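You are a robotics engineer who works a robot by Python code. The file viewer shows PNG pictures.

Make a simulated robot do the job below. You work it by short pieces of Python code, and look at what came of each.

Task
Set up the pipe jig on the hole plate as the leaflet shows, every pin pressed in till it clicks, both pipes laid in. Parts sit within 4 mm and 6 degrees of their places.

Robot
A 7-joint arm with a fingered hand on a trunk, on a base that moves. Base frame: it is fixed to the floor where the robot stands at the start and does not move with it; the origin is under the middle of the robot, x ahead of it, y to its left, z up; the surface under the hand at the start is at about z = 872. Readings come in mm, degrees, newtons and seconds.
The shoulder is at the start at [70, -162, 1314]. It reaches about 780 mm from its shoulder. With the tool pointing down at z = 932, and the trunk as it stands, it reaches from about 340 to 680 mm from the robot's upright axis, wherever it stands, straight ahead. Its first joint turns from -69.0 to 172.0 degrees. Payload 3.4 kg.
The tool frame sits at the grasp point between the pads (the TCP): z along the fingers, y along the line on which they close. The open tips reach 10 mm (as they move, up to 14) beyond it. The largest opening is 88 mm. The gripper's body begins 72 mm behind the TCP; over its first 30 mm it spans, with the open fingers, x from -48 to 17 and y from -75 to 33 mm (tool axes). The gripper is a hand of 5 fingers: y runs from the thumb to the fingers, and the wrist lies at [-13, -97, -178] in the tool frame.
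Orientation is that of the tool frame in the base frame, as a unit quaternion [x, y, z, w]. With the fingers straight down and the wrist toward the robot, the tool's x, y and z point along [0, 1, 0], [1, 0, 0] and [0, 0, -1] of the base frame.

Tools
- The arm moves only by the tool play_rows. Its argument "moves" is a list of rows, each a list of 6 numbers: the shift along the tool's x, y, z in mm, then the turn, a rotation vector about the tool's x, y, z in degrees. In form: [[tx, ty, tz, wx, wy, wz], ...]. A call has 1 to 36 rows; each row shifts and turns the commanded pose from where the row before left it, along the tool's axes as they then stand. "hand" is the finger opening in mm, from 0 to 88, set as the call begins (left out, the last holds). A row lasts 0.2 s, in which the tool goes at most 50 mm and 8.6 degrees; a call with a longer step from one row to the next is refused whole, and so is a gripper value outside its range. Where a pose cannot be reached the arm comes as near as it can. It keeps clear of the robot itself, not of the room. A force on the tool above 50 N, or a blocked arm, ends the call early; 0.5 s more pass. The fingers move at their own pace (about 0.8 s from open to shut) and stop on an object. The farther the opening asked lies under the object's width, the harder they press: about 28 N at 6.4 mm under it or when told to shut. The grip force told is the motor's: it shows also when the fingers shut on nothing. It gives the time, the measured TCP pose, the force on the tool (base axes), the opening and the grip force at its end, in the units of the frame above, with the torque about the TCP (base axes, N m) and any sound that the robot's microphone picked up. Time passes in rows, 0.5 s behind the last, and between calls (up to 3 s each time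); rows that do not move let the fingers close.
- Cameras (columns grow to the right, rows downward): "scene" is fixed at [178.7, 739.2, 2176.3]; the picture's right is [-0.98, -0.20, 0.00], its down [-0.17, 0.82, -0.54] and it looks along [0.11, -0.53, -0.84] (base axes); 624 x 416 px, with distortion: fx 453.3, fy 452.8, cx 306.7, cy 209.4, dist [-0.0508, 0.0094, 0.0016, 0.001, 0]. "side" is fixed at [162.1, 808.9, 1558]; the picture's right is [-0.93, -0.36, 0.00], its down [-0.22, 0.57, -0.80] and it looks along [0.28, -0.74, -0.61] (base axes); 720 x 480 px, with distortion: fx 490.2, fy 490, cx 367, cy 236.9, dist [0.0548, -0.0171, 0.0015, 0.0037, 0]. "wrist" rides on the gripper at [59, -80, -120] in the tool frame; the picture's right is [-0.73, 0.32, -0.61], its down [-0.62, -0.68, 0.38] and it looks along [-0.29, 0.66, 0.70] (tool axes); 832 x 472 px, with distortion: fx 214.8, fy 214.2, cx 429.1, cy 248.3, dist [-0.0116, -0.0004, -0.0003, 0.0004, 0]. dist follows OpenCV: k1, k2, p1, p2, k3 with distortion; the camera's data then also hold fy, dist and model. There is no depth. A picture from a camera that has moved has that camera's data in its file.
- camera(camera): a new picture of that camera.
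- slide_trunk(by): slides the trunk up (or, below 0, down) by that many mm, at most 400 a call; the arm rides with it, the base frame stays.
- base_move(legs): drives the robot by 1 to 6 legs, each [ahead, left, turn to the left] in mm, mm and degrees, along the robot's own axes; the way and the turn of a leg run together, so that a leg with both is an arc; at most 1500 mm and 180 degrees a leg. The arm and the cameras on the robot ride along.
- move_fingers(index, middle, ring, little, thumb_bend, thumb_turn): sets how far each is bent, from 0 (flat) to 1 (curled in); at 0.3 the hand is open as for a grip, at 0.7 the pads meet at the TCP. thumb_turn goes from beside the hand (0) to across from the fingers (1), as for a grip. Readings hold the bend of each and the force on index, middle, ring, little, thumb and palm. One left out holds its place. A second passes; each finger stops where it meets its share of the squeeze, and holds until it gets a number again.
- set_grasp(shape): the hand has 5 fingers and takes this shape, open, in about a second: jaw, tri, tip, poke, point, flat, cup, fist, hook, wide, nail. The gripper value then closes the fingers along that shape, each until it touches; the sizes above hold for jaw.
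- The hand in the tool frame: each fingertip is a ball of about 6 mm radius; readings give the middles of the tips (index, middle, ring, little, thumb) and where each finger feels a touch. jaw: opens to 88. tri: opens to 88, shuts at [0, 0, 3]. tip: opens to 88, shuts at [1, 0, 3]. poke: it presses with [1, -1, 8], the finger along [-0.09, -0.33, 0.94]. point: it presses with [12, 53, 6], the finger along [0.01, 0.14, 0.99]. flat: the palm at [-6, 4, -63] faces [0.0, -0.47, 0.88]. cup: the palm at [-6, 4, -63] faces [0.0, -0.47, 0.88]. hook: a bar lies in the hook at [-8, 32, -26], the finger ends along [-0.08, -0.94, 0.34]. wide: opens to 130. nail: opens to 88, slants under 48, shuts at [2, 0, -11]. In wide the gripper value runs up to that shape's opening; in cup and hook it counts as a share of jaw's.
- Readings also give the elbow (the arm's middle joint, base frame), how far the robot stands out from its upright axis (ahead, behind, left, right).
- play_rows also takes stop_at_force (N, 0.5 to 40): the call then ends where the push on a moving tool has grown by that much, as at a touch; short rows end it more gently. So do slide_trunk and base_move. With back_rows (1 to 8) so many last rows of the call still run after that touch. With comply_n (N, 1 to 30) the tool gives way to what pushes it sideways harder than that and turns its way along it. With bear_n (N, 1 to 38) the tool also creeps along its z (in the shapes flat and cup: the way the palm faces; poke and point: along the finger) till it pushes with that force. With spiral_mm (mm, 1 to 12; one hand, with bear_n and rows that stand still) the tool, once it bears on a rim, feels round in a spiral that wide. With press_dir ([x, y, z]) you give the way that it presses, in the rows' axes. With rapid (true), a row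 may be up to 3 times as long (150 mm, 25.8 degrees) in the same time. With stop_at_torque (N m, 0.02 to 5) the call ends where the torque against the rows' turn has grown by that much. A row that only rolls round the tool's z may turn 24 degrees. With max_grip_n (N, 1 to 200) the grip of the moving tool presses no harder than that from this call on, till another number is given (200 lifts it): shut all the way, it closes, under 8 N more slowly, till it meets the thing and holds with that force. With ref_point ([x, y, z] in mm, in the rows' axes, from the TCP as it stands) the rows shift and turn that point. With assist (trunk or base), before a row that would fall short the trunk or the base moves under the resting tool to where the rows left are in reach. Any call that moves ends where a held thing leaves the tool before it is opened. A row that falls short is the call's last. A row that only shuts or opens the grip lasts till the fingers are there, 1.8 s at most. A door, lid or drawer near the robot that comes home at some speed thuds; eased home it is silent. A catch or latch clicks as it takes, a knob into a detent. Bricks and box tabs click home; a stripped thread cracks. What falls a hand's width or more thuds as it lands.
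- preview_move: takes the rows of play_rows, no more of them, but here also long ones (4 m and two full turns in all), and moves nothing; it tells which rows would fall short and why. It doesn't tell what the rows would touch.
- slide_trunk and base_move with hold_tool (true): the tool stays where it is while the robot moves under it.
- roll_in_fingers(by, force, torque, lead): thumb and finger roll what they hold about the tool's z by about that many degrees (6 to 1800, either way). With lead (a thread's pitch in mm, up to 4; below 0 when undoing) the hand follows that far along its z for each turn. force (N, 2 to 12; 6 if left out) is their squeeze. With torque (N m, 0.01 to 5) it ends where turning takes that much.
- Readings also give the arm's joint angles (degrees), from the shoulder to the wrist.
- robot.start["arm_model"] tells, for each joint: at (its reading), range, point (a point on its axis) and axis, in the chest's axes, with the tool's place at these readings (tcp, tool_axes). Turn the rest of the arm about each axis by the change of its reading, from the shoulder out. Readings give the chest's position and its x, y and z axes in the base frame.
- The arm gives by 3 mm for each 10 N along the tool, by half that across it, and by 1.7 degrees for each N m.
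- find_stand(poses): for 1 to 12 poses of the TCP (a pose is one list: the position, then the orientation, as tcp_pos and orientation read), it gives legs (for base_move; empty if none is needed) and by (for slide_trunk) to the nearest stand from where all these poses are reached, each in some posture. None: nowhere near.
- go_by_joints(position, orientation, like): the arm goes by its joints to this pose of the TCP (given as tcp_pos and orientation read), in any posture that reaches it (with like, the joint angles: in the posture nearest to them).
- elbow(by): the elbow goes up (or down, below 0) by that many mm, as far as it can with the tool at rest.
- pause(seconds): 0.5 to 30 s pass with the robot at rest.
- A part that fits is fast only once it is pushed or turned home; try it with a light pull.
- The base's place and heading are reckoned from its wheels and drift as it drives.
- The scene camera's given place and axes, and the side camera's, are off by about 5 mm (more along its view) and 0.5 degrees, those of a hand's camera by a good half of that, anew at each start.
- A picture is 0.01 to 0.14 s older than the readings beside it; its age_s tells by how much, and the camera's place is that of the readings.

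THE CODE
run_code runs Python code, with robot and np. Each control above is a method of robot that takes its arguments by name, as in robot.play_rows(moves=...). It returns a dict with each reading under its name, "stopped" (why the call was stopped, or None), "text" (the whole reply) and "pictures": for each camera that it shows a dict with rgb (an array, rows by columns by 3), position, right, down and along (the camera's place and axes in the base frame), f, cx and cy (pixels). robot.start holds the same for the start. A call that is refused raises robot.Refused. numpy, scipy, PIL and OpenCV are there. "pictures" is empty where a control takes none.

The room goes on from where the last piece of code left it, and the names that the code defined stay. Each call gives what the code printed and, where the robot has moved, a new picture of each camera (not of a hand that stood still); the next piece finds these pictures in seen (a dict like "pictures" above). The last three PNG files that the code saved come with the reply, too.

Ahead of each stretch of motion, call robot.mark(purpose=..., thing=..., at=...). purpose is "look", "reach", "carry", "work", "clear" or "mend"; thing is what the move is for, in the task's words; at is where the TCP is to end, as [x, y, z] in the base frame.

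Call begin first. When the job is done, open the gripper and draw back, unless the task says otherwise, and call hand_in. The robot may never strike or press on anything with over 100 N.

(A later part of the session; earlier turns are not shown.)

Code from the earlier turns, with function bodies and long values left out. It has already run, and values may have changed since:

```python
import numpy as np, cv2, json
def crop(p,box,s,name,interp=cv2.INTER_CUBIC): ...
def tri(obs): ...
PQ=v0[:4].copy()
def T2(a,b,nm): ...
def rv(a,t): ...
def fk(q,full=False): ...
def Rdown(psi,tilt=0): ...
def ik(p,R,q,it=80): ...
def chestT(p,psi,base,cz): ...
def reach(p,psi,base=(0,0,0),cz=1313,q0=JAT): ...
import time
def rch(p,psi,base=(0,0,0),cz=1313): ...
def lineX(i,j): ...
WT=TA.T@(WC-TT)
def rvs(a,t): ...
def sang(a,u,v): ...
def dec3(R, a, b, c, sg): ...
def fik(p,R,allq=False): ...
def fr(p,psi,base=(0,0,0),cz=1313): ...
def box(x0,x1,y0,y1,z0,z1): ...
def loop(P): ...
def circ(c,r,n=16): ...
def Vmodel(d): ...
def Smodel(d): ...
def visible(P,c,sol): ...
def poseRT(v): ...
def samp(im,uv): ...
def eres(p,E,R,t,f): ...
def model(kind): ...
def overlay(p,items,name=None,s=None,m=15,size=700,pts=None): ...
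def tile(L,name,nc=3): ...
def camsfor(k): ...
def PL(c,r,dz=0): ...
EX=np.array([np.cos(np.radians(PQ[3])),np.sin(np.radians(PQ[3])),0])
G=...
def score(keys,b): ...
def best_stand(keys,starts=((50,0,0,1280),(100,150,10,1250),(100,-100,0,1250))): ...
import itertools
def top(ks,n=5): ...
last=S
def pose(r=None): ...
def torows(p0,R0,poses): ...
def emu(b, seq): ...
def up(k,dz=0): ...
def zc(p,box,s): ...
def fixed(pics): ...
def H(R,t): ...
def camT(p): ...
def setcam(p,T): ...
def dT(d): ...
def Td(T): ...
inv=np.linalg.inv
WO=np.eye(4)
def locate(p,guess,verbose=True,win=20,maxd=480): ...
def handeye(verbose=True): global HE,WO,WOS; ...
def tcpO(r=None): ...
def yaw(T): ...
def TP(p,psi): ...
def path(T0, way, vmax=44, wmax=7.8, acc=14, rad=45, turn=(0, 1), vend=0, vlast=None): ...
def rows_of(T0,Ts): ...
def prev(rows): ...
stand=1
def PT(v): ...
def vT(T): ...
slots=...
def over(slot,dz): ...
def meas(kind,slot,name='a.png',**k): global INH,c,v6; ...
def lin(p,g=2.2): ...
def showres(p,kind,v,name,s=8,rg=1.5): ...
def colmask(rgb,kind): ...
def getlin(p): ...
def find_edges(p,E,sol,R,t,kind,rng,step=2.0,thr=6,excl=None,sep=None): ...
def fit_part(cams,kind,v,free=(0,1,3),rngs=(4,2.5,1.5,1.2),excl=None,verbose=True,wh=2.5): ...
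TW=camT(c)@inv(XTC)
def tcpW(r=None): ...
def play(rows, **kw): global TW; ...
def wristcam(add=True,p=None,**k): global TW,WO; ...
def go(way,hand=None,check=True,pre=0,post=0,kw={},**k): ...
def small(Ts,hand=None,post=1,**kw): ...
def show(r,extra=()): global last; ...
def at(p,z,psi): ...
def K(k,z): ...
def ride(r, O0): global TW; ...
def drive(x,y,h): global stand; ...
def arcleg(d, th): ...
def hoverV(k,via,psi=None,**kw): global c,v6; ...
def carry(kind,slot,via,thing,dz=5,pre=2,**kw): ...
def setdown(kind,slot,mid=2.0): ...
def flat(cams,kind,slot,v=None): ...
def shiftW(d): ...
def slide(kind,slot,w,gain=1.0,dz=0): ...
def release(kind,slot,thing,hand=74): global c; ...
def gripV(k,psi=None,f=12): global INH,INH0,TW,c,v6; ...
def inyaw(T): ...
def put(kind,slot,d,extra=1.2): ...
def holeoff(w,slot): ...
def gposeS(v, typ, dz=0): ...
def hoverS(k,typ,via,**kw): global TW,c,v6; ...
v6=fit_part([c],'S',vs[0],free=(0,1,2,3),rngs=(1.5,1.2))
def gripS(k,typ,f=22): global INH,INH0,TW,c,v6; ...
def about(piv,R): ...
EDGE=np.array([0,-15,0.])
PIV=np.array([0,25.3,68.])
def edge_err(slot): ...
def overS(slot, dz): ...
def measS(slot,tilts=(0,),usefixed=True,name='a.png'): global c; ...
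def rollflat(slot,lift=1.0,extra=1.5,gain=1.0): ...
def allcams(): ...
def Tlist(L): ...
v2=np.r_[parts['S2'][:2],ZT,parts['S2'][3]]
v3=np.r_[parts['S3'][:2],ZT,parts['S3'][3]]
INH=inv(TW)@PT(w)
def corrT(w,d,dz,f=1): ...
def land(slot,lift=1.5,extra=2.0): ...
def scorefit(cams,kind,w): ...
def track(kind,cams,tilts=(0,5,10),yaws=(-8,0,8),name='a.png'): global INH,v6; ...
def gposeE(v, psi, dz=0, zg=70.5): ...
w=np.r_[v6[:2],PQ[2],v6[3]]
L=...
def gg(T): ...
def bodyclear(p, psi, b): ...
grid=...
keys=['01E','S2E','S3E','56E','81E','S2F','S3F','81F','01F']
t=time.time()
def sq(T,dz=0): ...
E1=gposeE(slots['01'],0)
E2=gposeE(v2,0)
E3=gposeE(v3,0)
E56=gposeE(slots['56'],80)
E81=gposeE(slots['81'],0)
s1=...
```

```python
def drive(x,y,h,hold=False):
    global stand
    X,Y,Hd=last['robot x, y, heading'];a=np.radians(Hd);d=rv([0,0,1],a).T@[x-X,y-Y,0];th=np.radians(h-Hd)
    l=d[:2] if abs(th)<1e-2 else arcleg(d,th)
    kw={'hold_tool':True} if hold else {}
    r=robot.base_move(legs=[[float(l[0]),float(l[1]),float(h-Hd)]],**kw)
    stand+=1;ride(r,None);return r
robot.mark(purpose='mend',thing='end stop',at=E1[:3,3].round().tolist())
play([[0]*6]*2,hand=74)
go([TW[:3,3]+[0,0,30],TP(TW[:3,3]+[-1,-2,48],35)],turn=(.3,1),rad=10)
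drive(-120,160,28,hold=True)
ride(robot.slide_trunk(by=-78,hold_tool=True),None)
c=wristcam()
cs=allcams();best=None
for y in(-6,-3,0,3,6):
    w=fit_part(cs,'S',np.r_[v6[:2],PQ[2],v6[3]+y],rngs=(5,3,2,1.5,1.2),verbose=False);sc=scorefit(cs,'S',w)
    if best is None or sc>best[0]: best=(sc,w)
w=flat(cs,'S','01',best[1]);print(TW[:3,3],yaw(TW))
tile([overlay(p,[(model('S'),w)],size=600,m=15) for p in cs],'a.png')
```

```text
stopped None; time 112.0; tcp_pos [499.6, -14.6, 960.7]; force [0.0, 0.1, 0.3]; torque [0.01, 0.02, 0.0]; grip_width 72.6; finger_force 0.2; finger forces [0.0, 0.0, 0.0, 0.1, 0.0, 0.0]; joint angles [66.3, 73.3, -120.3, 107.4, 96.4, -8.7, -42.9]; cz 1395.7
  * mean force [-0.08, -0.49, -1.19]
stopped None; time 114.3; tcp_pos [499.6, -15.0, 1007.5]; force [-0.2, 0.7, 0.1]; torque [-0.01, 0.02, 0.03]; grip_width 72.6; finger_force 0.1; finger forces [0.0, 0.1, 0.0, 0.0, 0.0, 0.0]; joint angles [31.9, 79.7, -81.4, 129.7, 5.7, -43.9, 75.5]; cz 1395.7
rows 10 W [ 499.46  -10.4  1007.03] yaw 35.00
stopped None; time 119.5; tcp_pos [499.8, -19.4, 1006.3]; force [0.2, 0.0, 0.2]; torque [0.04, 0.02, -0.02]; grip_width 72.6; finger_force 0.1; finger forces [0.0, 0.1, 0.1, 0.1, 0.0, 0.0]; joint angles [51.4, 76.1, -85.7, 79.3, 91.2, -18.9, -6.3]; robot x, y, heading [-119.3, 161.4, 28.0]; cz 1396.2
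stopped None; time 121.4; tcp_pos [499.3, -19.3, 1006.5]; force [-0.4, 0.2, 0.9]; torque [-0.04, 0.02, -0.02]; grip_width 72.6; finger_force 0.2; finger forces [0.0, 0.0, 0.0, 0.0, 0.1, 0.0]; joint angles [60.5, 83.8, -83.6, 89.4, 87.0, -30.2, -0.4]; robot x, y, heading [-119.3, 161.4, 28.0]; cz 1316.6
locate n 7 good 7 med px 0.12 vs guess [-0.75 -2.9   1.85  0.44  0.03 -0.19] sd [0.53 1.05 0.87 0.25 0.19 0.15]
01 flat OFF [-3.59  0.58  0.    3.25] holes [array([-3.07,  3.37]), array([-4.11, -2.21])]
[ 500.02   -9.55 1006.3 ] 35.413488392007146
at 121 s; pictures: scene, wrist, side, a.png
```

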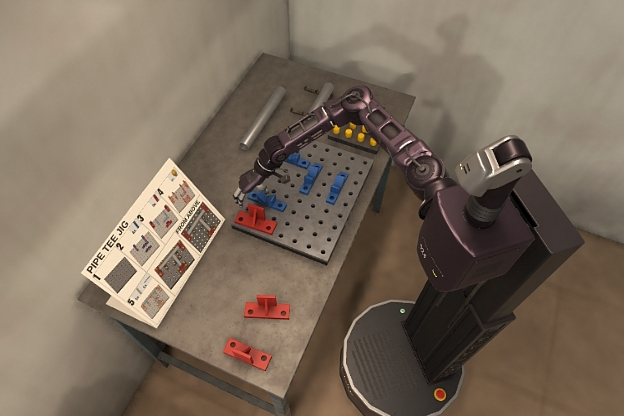

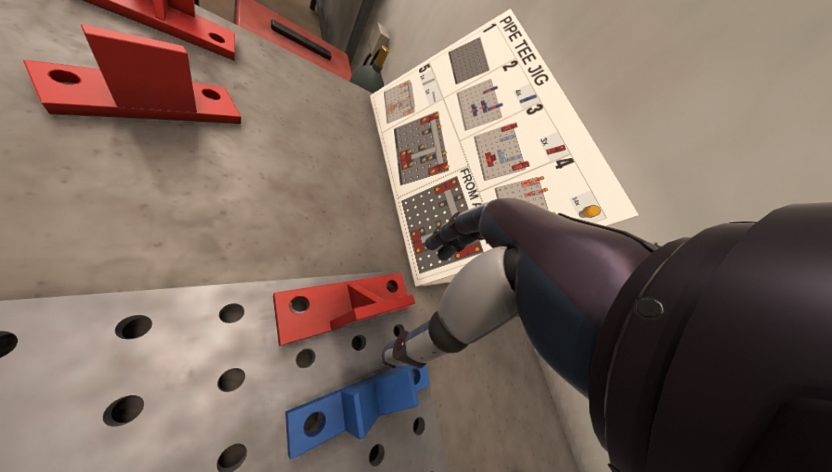

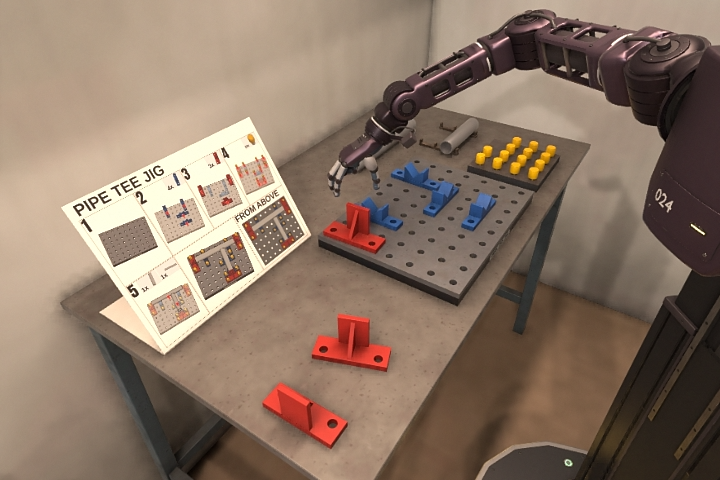

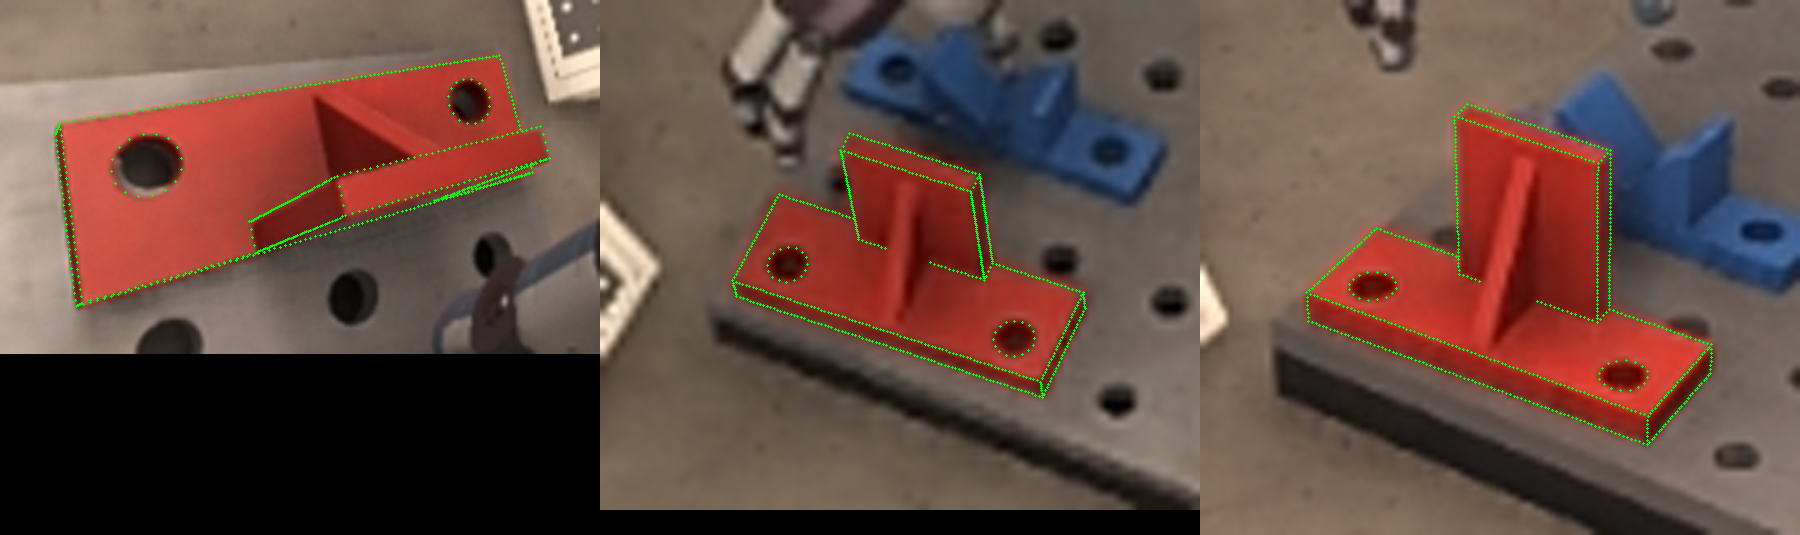

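```python
crop(seen['wrist'],(555,185,625,230),14,'b.png')
Tg=gposeE(w,0,0,zg=68.5)
go([Tg[:3,3]+[0,0,25],Tg],turn=(0,.6),rad=10,acc=9)
c=wristcam()
w2=fit_part([c],'S',w,free=(0,1,2,3),rngs=(4,2.5,1.5,1.2));INH0=inv(TW)@PT(w2)
print('upright centre in tool',(INH0@[0,25.4,68.5,1])[:3],'edges',(INH0@[28,25.4,68.5,1])[:3],(INH0@[-28,25.4,68.5,1])[:3],last['fingertips'])
def tipsph(idx=(0,1,4),r=6):
    P=[]
    for i in idx:
        X=(TW@np.r_[last['fingertips'][i],1])[:3];d=X-c['position'];d/=np.linalg.norm(d);a=np.cross(d,[0,0,1]);a/=np.linalg.norm(a);b=np.cross(d,a)
        P+=[X+r*(a*np.cos(t)+b*np.sin(t)) for t in np.linspace(0,2*np.pi,24)]
    return np.array(P)
overlay(c,[(model('S'),w2)],'a.png',size=1100,m=25,pts=tipsph())
```

```text
stopped None; time 124.3; tcp_pos [496.2, -18.2, 952.2]; force [-0.3, 0.6, -0.6]; torque [0.03, -0.02, 0.0]; grip_width 72.6; finger_force 0.0; finger forces [0.0, 0.0, 0.0, 0.1, 0.0, 0.0]; joint angles [51.7, 76.1, -81.4, 95.8, 34.6, -50.9, 84.4]; cz 1316.6
rows 12 W [498.04  -9.64 953.17] yaw -8.89
locate n 8 good 8 med px 0.07 vs guess [-1.46  0.67 -0.21  0.13  0.23  0.19] sd [0.48 0.43 0.38 0.12 0.08 0.11]
S [501.24  15.21 885.32 171.11] n [251] mad 0.18
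upright centre in tool [-0.89 -0.06 -1.28] edges [ -0.96 -28.06  -1.42] [-0.82 27.94 -1.14] [[6.7, 42.5, 2.2], [-7.3, 43.5, 3.4], [-21.6, -5.8, -46.3], [-30.9, -7.9, -51.3], [-0.6, -43.7, 2.7]]
at 124 s; pictures: scene, wrist, side, b.png, a.png
```

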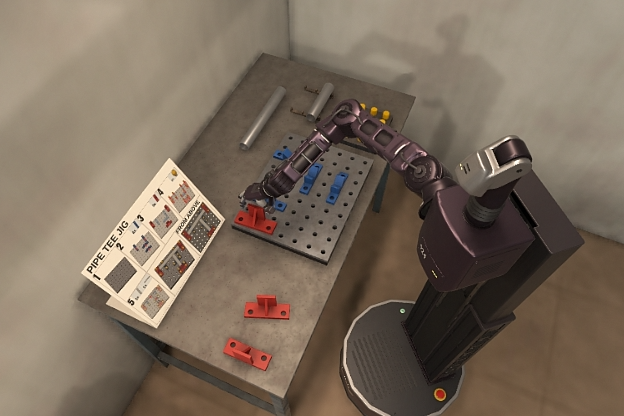

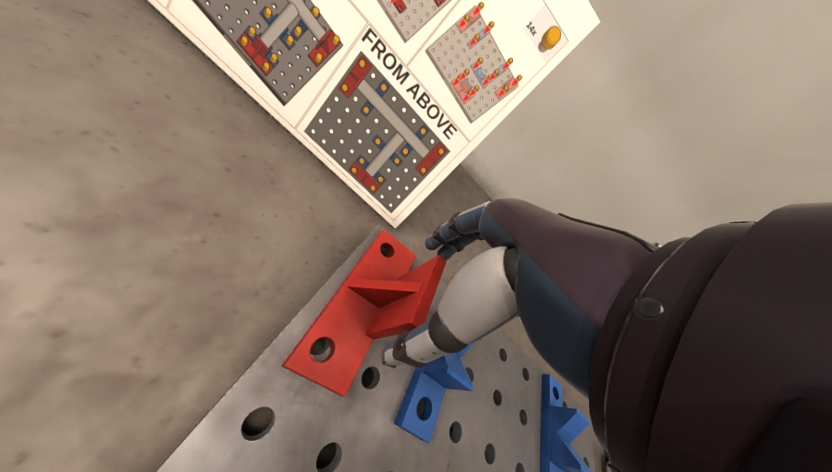

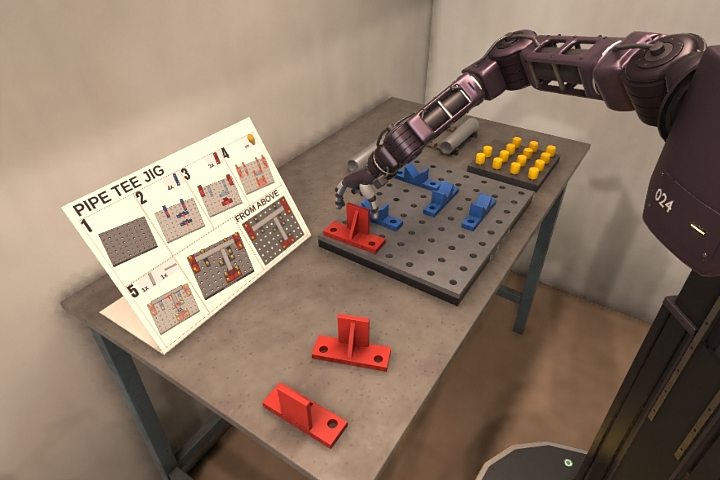

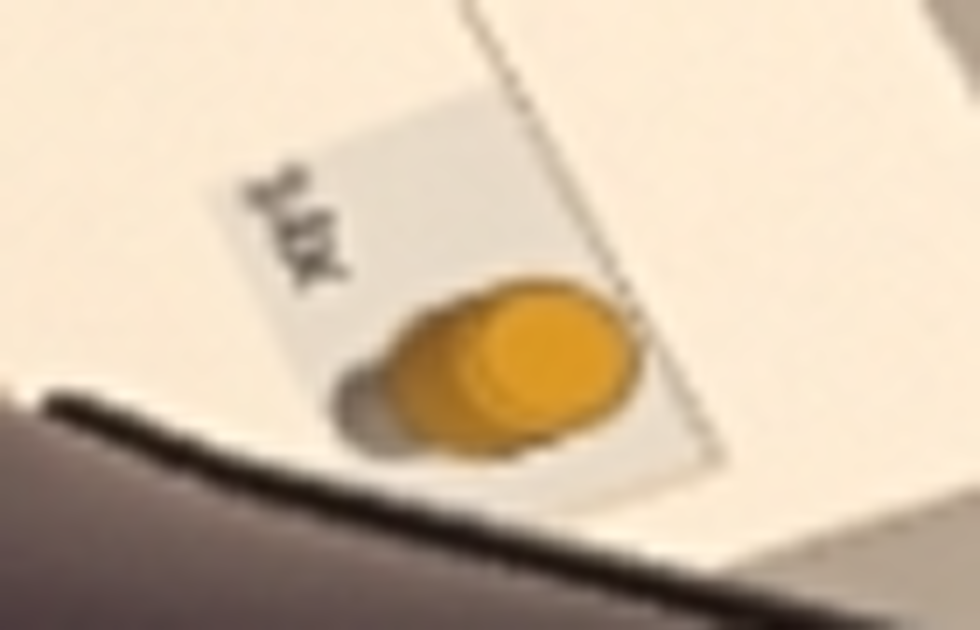

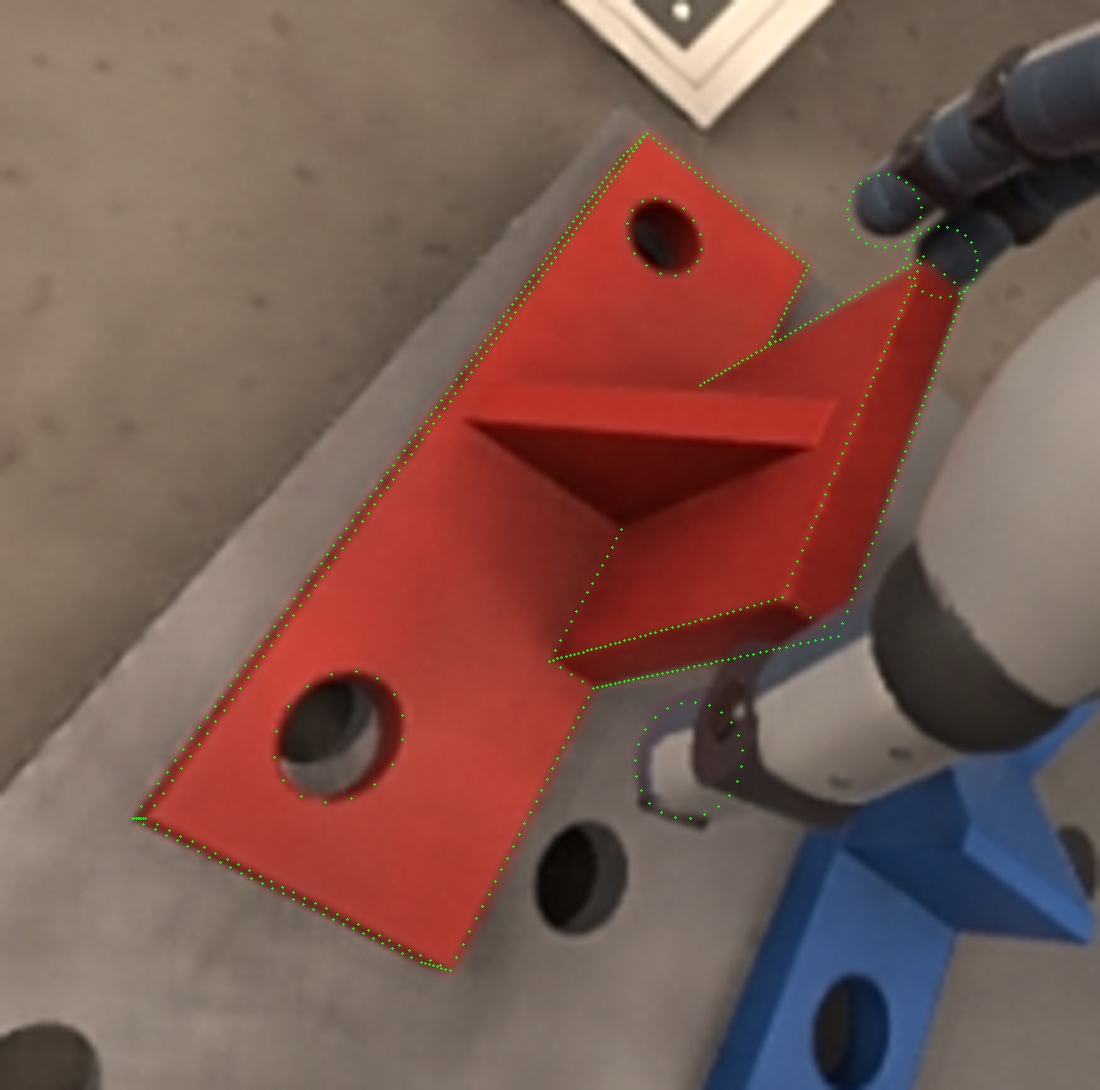

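```python
play([[0]*6]*4,hand=0,max_grip_n=16)
print(last['fingertips'])
def track(kind,cams,tilts=(0,6,12),yaws=(0,),name='a.png'):
    global INH,v6
    best=None;piv=(TW@INH0@np.r_[PIV,1])[:3];y0=vT(TW@INH0)[3]
    for a in tilts:
      for y in yaws:
        R=rv([0,0,1],np.radians(y0+y))@rv([1,0,0],np.radians(a));T=H(R,piv-R@(PIV+[0,0,1.5]))
        w=fit_part(cams,kind,vT(T),free=range(6),rngs=(6,4,2.5,1.5,1.2),verbose=False);sc=scorefit(cams,kind,w)
        if best is None or sc>best[0]: best=(sc,w,a,y)
    v6=best[1];INH=inv(TW)@PT(v6);print('track',best,'pivot in hand',(INH@np.r_[PIV,1])[:3],'inyaw %.1f'%((v6[3]-y0+180)%360-180))
    if name: tile([overlay(p,[(model(kind),v6)],size=600,m=(25 if p['f']<300 else 10)) for p in cams],name)
def measS(slot,name='a.png',**k):
    global c
    c=wristcam();track('S',allcams(),name=name,**k);return edge_err(slot)[0]
PIV=np.array([0,25.4,65.])
def tiplift(w,ang=11,up=4):
    Tp=PT(w);Ts=[]
    for f in(.25,.6,.9,1):
        sh=((Tp@about(EDGE,rv([1,0,0],np.radians(ang*f))))@np.r_[PIV,1]-Tp@np.r_[PIV,1])[:3]
        Ts.append(shiftW(sh+[0,0,3.5*f**.5]))
    Ts.append(H(np.eye(3),[0,0,up])@Ts[-1]);return Ts
small(tiplift(w),post=2)
d=measS('01');print(last['fingertips'])
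```

```text
stopped None; time 126.2; tcp_pos [496.9, -21.8, 951.8]; force [-2.7, -0.5, -0.9]; torque [0.02, 0.0, -0.03]; grip_width 31.4; finger_force 10.8; finger forces [8.5, 6.6, 0.0, 0.0, 9.8, 0.1]; joint angles [51.7, 76.1, -81.4, 95.7, 34.5, -50.8, 84.4]; cz 1316.6
  * mean force [-0.67, -0.15, 0.19]
  * touch [[5.6, 18.2, 2.9], [-4.4, 31.9, -8.1], None, None, [0.7, -15.4, 1.8]]
[[7.5, 19.6, 3.0], [-9.0, 18.9, -0.5], [-20.8, -5.9, -51.4], [-30.3, -6.2, -57.7], [-0.5, -19.8, 2.2]]
stopped None; time 127.7; tcp_pos [500.3, -6.9, 964.4]; force [0.1, 0.2, -6.7]; torque [-0.01, -0.07, -0.06]; grip_width 16.6; finger_force 16.3; finger forces [13.5, 6.3, 0.0, 0.0, 12.3, 0.0]; joint angles [53.3, 75.4, -80.3, 97.3, 35.7, -54.4, 83.4]; cz 1315.8
  * mean force [-0.15, -0.25, -6.39]
  * touch [[7.1, 21.3, 6.8], [-3.3, 9.9, 3.4], None, None, [1.3, -10.7, 1.7]]
locate n 9 good 9 med px 0.09 vs guess [-2.02 -0.14  2.4  -0.1   0.15 -0.12] sd [0.42 0.47 0.35 0.12 0.09 0.08]
track (np.int64(234), array([506.53,  28.26, 888.65, 170.92,  -4.86,  -0.47]), 0, 0) pivot in hand [-6.05  2.54 12.69] inyaw -0.2
edge OFF [ 1.7  13.42  5.25  3.1 ] roll -4.9 pitch -0.5
[[9.5, 18.7, 6.1], [-7.5, 9.9, 1.1], [-20.7, -3.2, -54.4], [-30.7, -5.6, -58.9], [0.0, -15.3, 2.1]]
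at 128 s; pictures: scene, wrist, side, a.png
```

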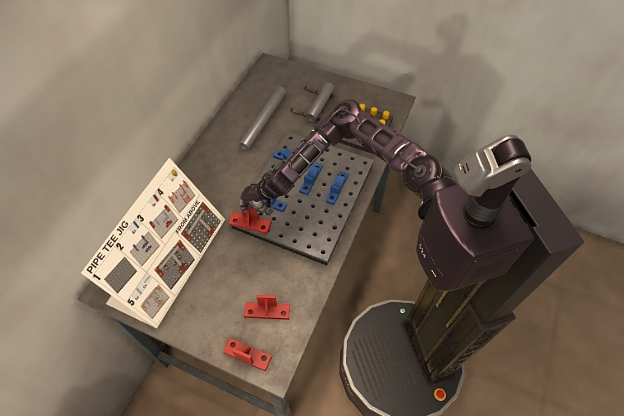

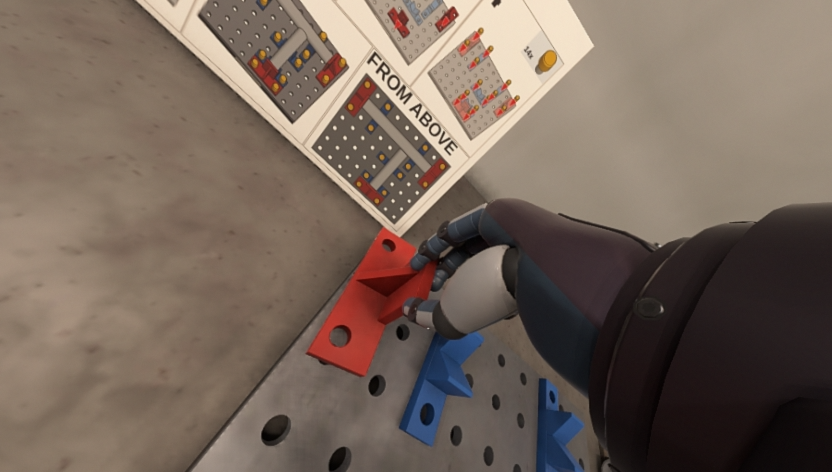

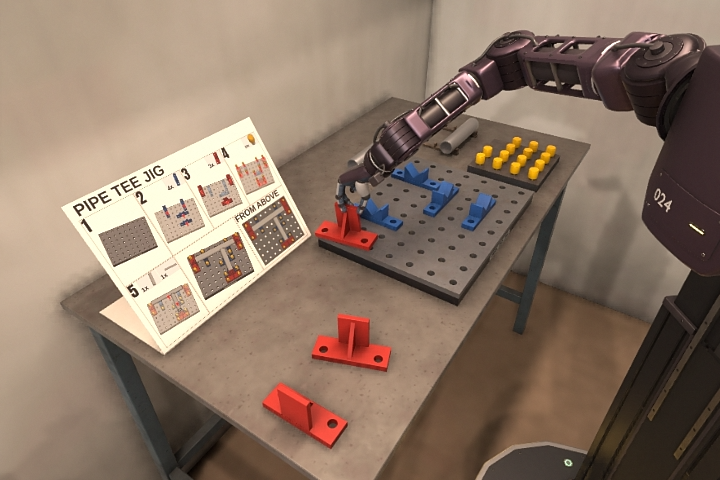

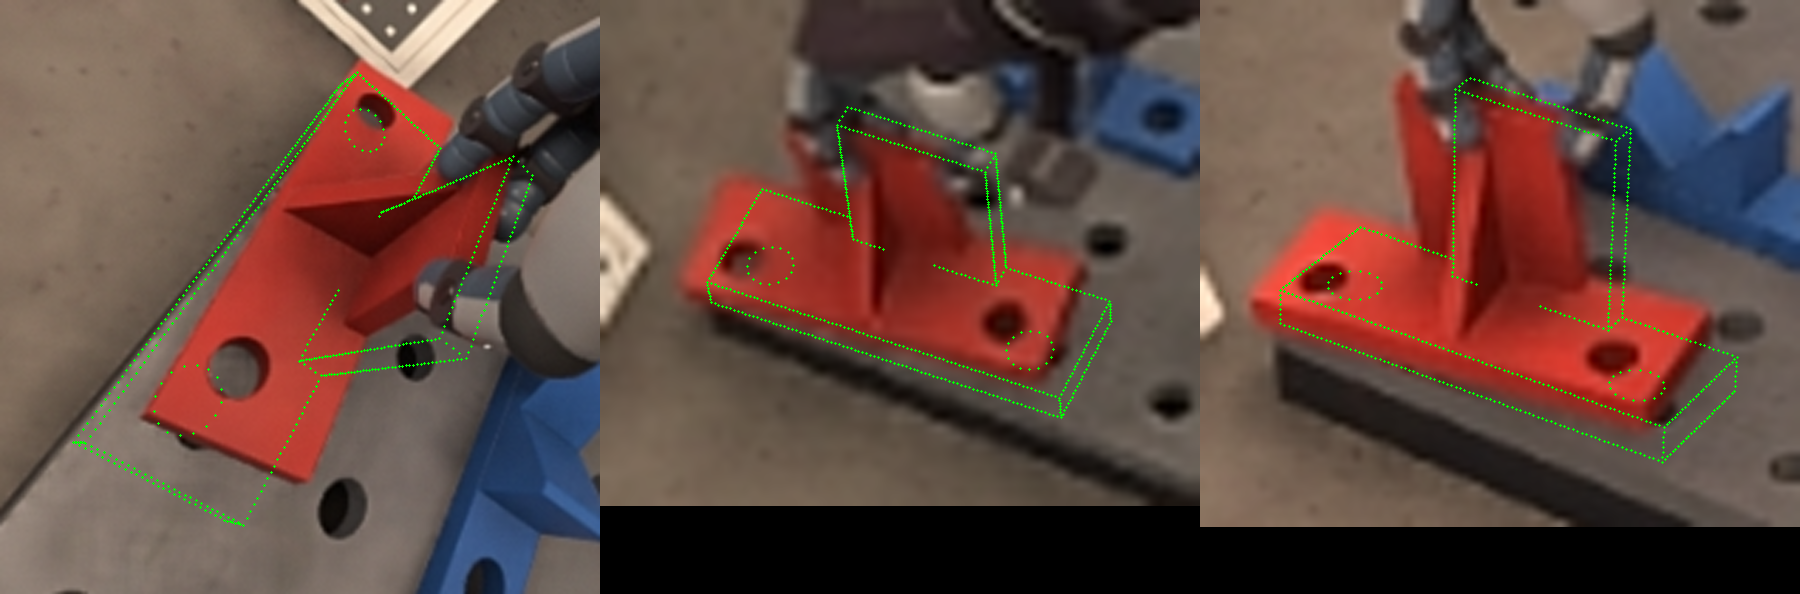

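```python
cs=allcams()
pa=[zc(q,(0,0),1) for q in []]
# start from the two holes seen by the wrist and side cameras
h1,e1=tri([(c,(340,336)),(cs[2],(363,237))]);h2,e2=tri([(c,(389,245)),(cs[2],(327,228))]);print(h1,e1,h2,e2)
best=None
for dx in(12,18,24):
  for dy in(4,10):
    for a in(0,6):
      for pit in(0,5):
        w=fit_part(cs,'S',[501+dx,15+dy,889,170,a,pit],free=range(6),rngs=(6,4,2.5,1.5,1.2),verbose=False);sc=scorefit(cs,'S',w)
        if best is None or sc>best[0]: best=(sc,w)
print(best);v6=best[1];INH=inv(TW)@PT(v6)
print('corners z',[(PT(v6)@[x,y,0,1])[:3] for x in(-68,68) for y in(-15,30)])
print('upright in tool',[(INH@[x,25.4,z,1])[:3] for x in(-28,28) for z in(65,78)])
tile([overlay(p,[(model('S'),v6)],size=600,m=(25 if p['f']<300 else 10)) for p in cs],'a.png')
```

```text
[466.94  30.29 914.44] [array([ 0.5, -2.6]), array([0.8, 0.1])] [559.82  20.11 907.66] [array([-0.4,  0.5]), array([-0.2, -0.2])]
(np.int64(701), array([516.81,  21.27, 888.65, 174.89,   5.46,  -2.65]))
corners z [array([585.77,  29.8 , 884.1 ]), array([581.78, -14.81, 888.38]), array([450.5 ,  42.49, 890.35]), array([446.52,  -2.13, 894.63])]
upright in tool [array([ 2.42, 45.51,  9.72]), array([ 3.65, 46.09, -3.21]), array([ -1.2 , -10.3 ,   6.88]), array([ 0.03, -9.72, -6.05])]
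at 128 s; pictures: a.png
```

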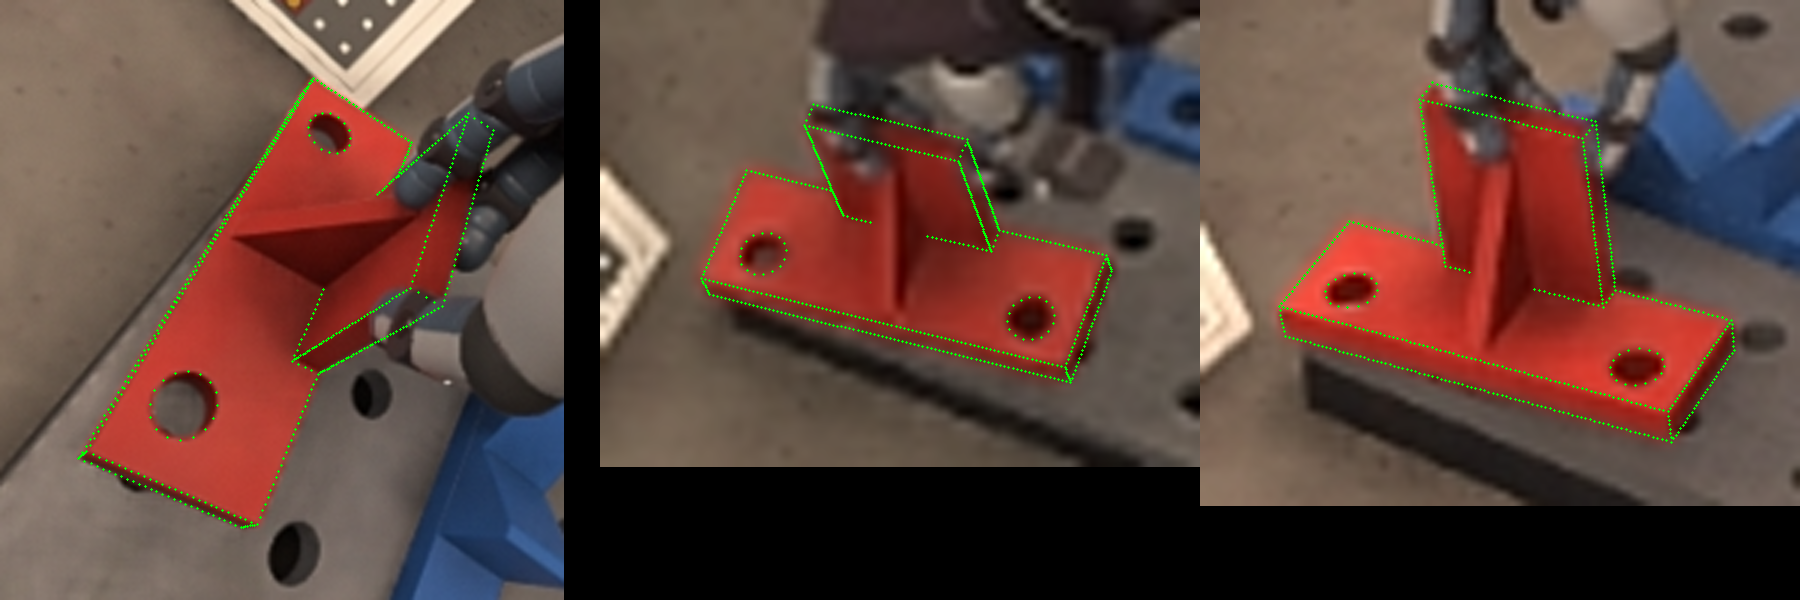

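```python
T=PT(v6);top=np.array([0,25.4,72,1]);p0=(T@top)[:3]
goal=(PT(slots['01'])@top)[:3]+EX*2;dy=slots['01'][3]-v6[3]
Ts=[]
for f,g in((.15,0),(.45,.1),(.75,.35),(.95,.7),(1,1),(1,1.2)):
    sh=np.r_[(goal-p0)[:2]*f,(goal-p0)[2]*g-1.5*g]
    Ts.append(H(np.eye(3),sh)@about(p0,rv([0,0,1],np.radians(dy*f)))@TW)
print(goal-p0,dy)
small(Ts,post=1)
def findS(slot,cs,free=range(6),dxs=(0,),dys=(-5,0,5),yaws=(-6,0,6),tilts=(0,),name='a.png'):
    global v6,INH
    best=None;s=slots[slot]
    for dx in dxs:
      for dy in dys:
        for y in yaws:
          for a in tilts:
            p=(PT(s)@[dx,dy,0,1])[:3]
            w=fit_part(cs,'S',np.r_[p,s[3]+y,a,0],free=free,rngs=(6,4,2.5,1.5,1.2),verbose=False);sc=scorefit(cs,'S',w)
            if best is None or sc>best[0]: best=(sc,w)
    v6=best[1];INH=inv(TW)@PT(v6);print('found',best[0],v6,'off',v6[:4]-s)
    if name: tile([overlay(p,[(model('S'),v6)],size=600,m=(25 if p['f']<300 else 10)) for p in cs],name)
c=wristcam();findS('01',allcams());print(last['fingertips'],last['bend'])
print('upright in tool',[(INH@[x,25.4,z,1])[:3] for x in(-28,28) for z in(65,78)])
```

```text
[-17.03 -13.07  -5.99] -7.034744916417793
stopped None; time 129.3; tcp_pos [482.8, -16.0, 959.8]; force [-1.0, 0.7, -2.5]; torque [-0.01, -0.26, 0.05]; grip_width 15.5; finger_force 16.1; finger forces [17.1, 5.5, 0.1, 0.1, 13.1, 0.0]; joint angles [51.1, 76.4, -80.0, 100.5, 33.5, -59.1, 92.0]; cz 1316.1
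  * touch [[8.0, 20.7, 7.1], [-4.1, 10.3, 1.8], None, None, [-1.7, -10.6, 2.1]]
locate n 12 good 12 med px 0.08 vs guess [ 2.54 -0.8  -3.35  0.04 -0.42 -0.15] sd [0.36 0.45 0.32 0.09 0.08 0.06]
found 814 [504.28  15.93 884.58 172.4   -0.49  -0.06] off [-0.55  1.13 -0.1   4.54]
[[9.5, 18.7, 6.1], [-7.5, 9.9, 1.1], [-20.7, -3.2, -54.4], [-30.7, -5.6, -58.9], [-1.6, -14.8, 2.3]] [0.57, 0.68, 1.0, 1.0, 0.61, 1.0]
upright in tool [array([ 5.22, 46.1 ,  9.21]), array([ 5.11, 46.13, -3.79]), array([-2.78, -9.32,  9.15]), array([-2.89, -9.29, -3.85])]
at 129 s; pictures: scene, wrist, side, a.png
```

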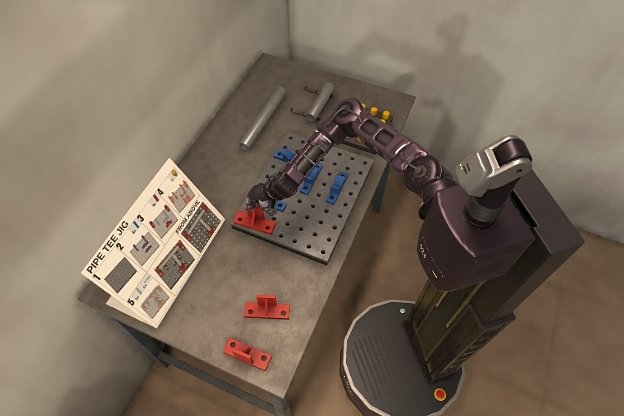

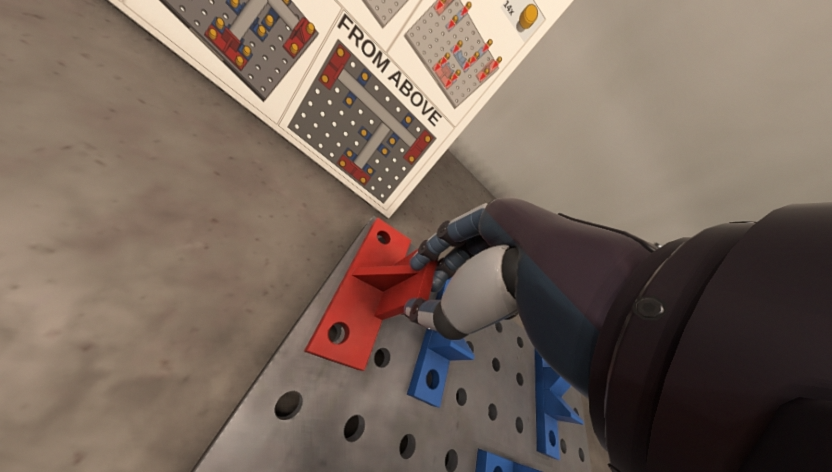

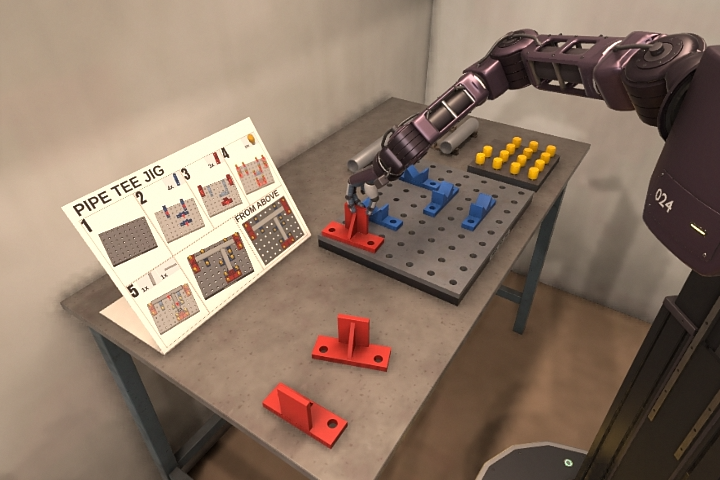

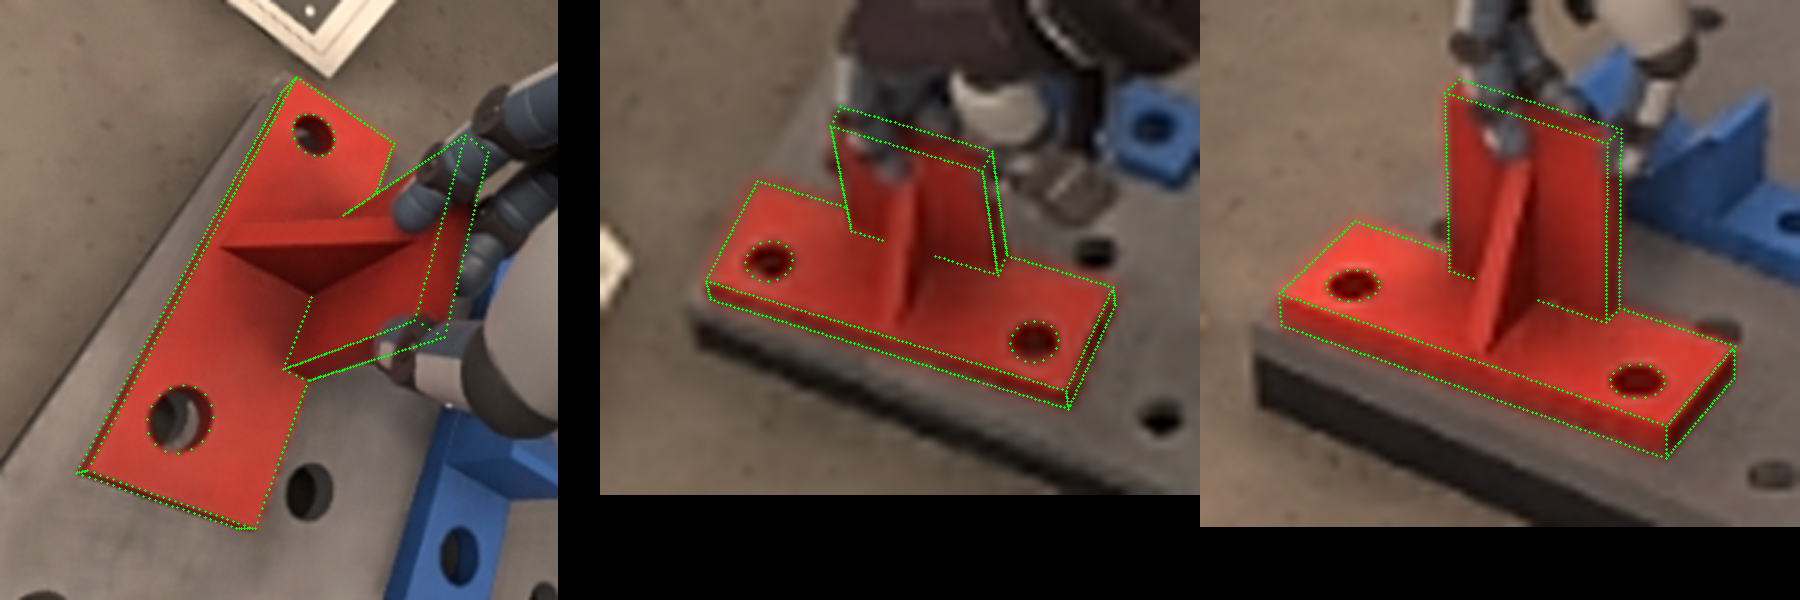

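```python
show(robot.move_fingers(thumb_bend=0.42));print(last['fingertips'])
small([shiftW([0,0,z]) for z in(2,5,9,14,19,24,27)],post=1)
print(last['fingertips'])
c=wristcam();findS('01',allcams())
```

```text
stopped None; time 130.2; tcp_pos [482.9, -16.2, 959.3]; force [0.5, 0.1, 2.1]; torque [-0.01, -0.04, -0.03]; grip_width 41.9; finger_force 2.4; finger forces [3.0, 2.2, 0.0, 0.0, 0.1, 0.0]; joint angles [51.1, 76.3, -80.0, 100.3, 33.7, -58.9, 91.8]; cz 1316.1
  * mean force [-0.87, 0.14, -0.22]
  * touch [[6.2, 20.7, 4.0], [-3.4, 9.7, 1.6], None, None, None]
[[10.9, 18.1, 5.0], [-7.8, 10.6, 0.8], [-20.7, -3.2, -54.4], [-29.7, -4.6, -58.3], [-5.2, -35.8, 1.8]]
stopped None; time 132.2; tcp_pos [482.0, -18.3, 985.7]; force [0.4, 0.5, 0.1]; torque [-0.04, 0.02, -0.01]; grip_width 42.3; finger_force 0.0; finger forces [0.0, 0.0, 0.0, 0.0, 0.0, 0.0]; joint angles [53.3, 78.5, -78.1, 103.2, 37.0, -61.8, 88.8]; cz 1316.0
[[10.8, 18.8, 5.1], [-9.2, 11.2, 1.4], [-20.7, -3.2, -54.4], [-29.7, -4.6, -58.3], [-2.8, -37.3, 1.5]]
locate n 12 good 12 med px 0.06 vs guess [ 0.73 -0.99  1.34 -0.31 -0.07 -0.02] sd [0.42 0.44 0.36 0.1  0.08 0.08]
found 868 [504.52  15.77 884.28 172.41  -0.11   0.24] off [-0.31  0.98 -0.39  4.55]
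at 132 s; pictures: scene, wrist, side, a.png
```

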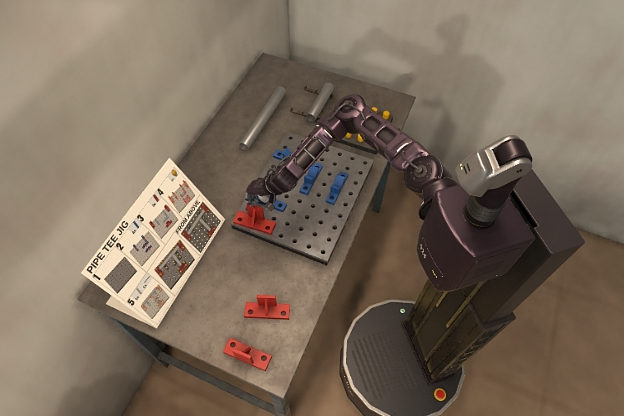

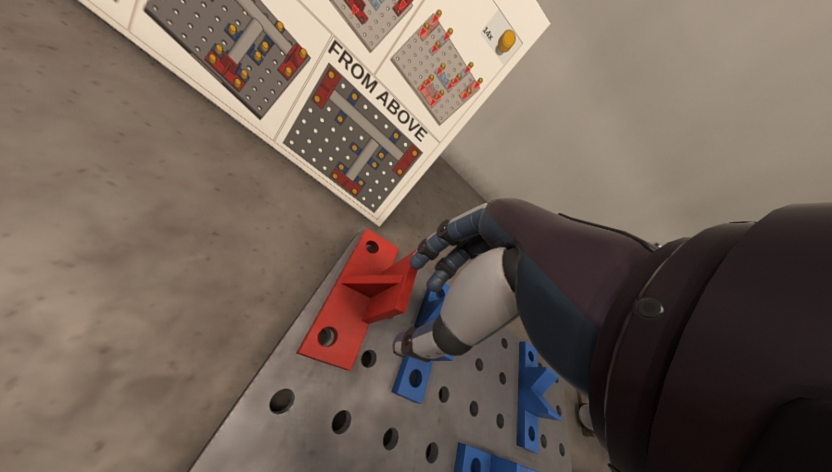

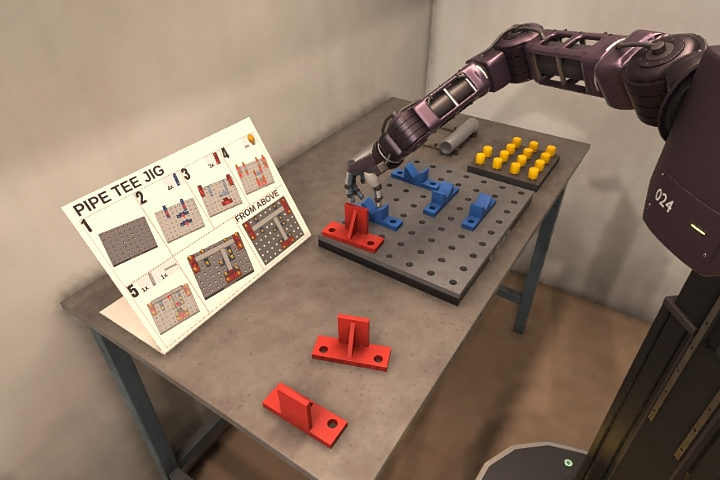

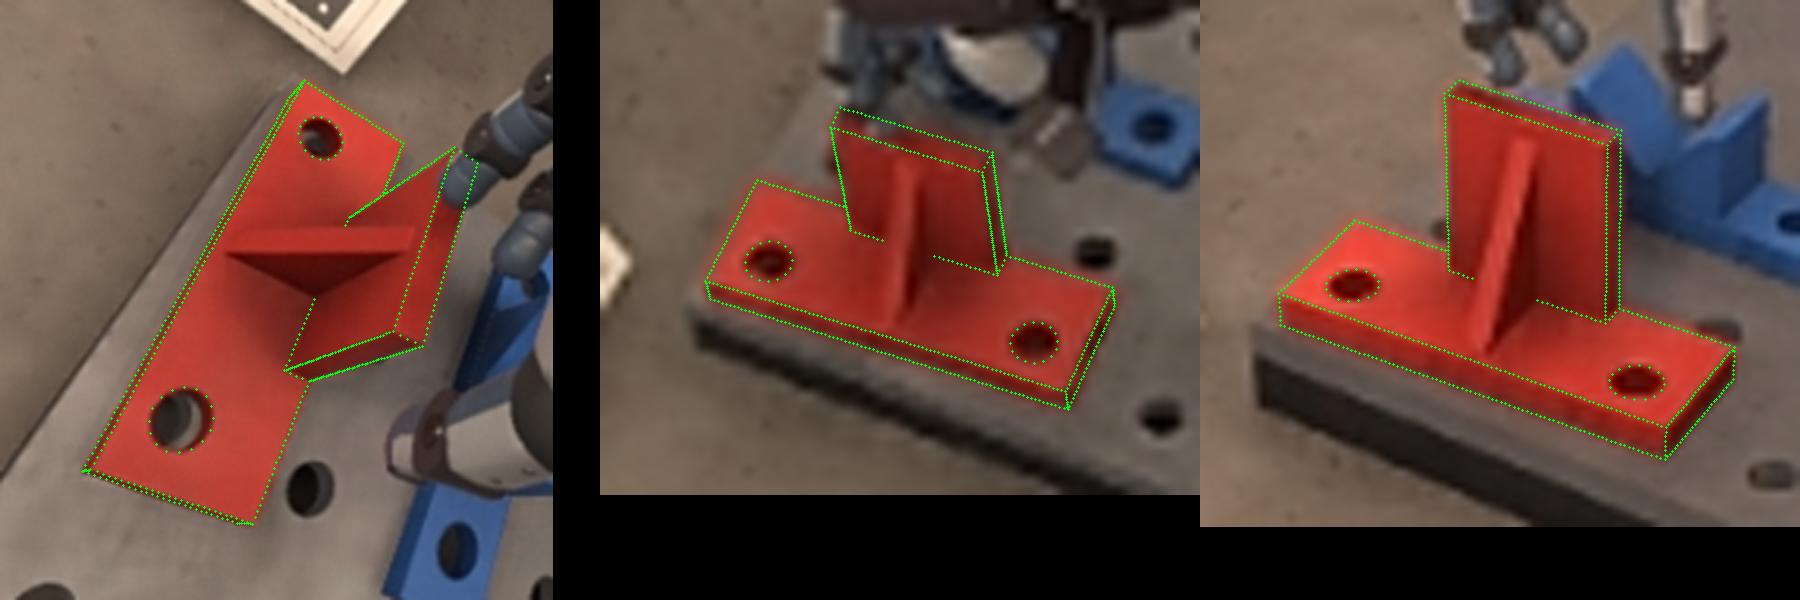

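```python
w=flat(allcams(),'S','01',v6)
show(robot.set_grasp(shape='tip'));print(last['fingertips'])
def gposeE(v,psi,dz=0,zg=68.5):
    p=(PT(np.r_[v[:3],v[3]])@[0,25.4,zg+dz,1])[:3]
    a=v[3]+180*np.round((psi-v[3])/180)
    return TP(p,a)@H(np.eye(3),[-.7,.7,0])
Tg=gposeE(w,0)
go([Tg[:3,3]+[0,0,24],Tg],turn=(0,.6),rad=10,acc=9,hand=72,post=1)
def checkE(w):
    global c,INH0,w2
    c=wristcam()
    w2=fit_part([c],'S',w,free=(0,1,2,3),rngs=(4,2.5,1.5,1.2));INH0=inv(TW)@PT(w2)
    e=sorted([(INH0@[s,25.4,66,1])[:3] for s in(-28,28)],key=lambda a:a[1]);print('edges in tool',e,'tips',last['fingertips'])
    overlay(c,[(model('S'),w2)],'a.png',size=800,m=25,pts=tipsph((0,4)));return e
e=checkE(w)
```

```text
01 flat OFF [-0.48  1.08  0.    4.46] holes [array([0.18, 4.91]), array([-1.15, -2.75])]
stopped None; time 133.1; tcp_pos [482.0, -18.1, 985.7]; force [-0.3, -0.2, 0.7]; torque [-0.01, -0.02, -0.02]; grip_width 82.3; finger_force 0.1; finger forces [0.0, 0.0, 0.0, 0.0, 0.0, 0.0]; joint angles [53.3, 78.5, -78.1, 103.2, 37.0, -61.8, 88.8]; cz 1316.0
[[1.5, 48.6, 2.0], [-7.6, -3.0, -37.5], [-21.2, -5.6, -49.0], [-30.0, -6.0, -52.5], [0.1, -50.6, 1.3]]
stopped None; time 135.0; tcp_pos [501.3, -19.9, 953.5]; force [-0.4, -0.2, 0.4]; torque [-0.02, 0.02, -0.01]; grip_width 72.4; finger_force 0.1; finger forces [0.1, 0.0, 0.0, 0.1, 0.1, 0.0]; joint angles [50.4, 75.7, -79.3, 94.5, 35.5, -49.8, 81.6]; cz 1316.0
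rows 7 W [501.55 -10.09 953.17] yaw -7.68
locate n 7 good 7 med px 0.07 vs guess [-1.67 -0.39  0.43  0.12  0.17  0.08] sd [0.47 0.54 0.44 0.16 0.09 0.13]
S [504.28  15.94 885.37 172.31] n [254] mad 0.18
edges in tool [array([ -0.46, -29.19,   0.84]), array([-0.42, 26.81,  1.06])] tips [[0.5, 41.5, 2.4], [-7.4, -2.1, -39.9], [-21.8, -6.0, -46.0], [-30.5, -7.2, -52.2], [-1.0, -43.4, 3.4]]
at 135 s; pictures: scene, wrist, side, a.png
```

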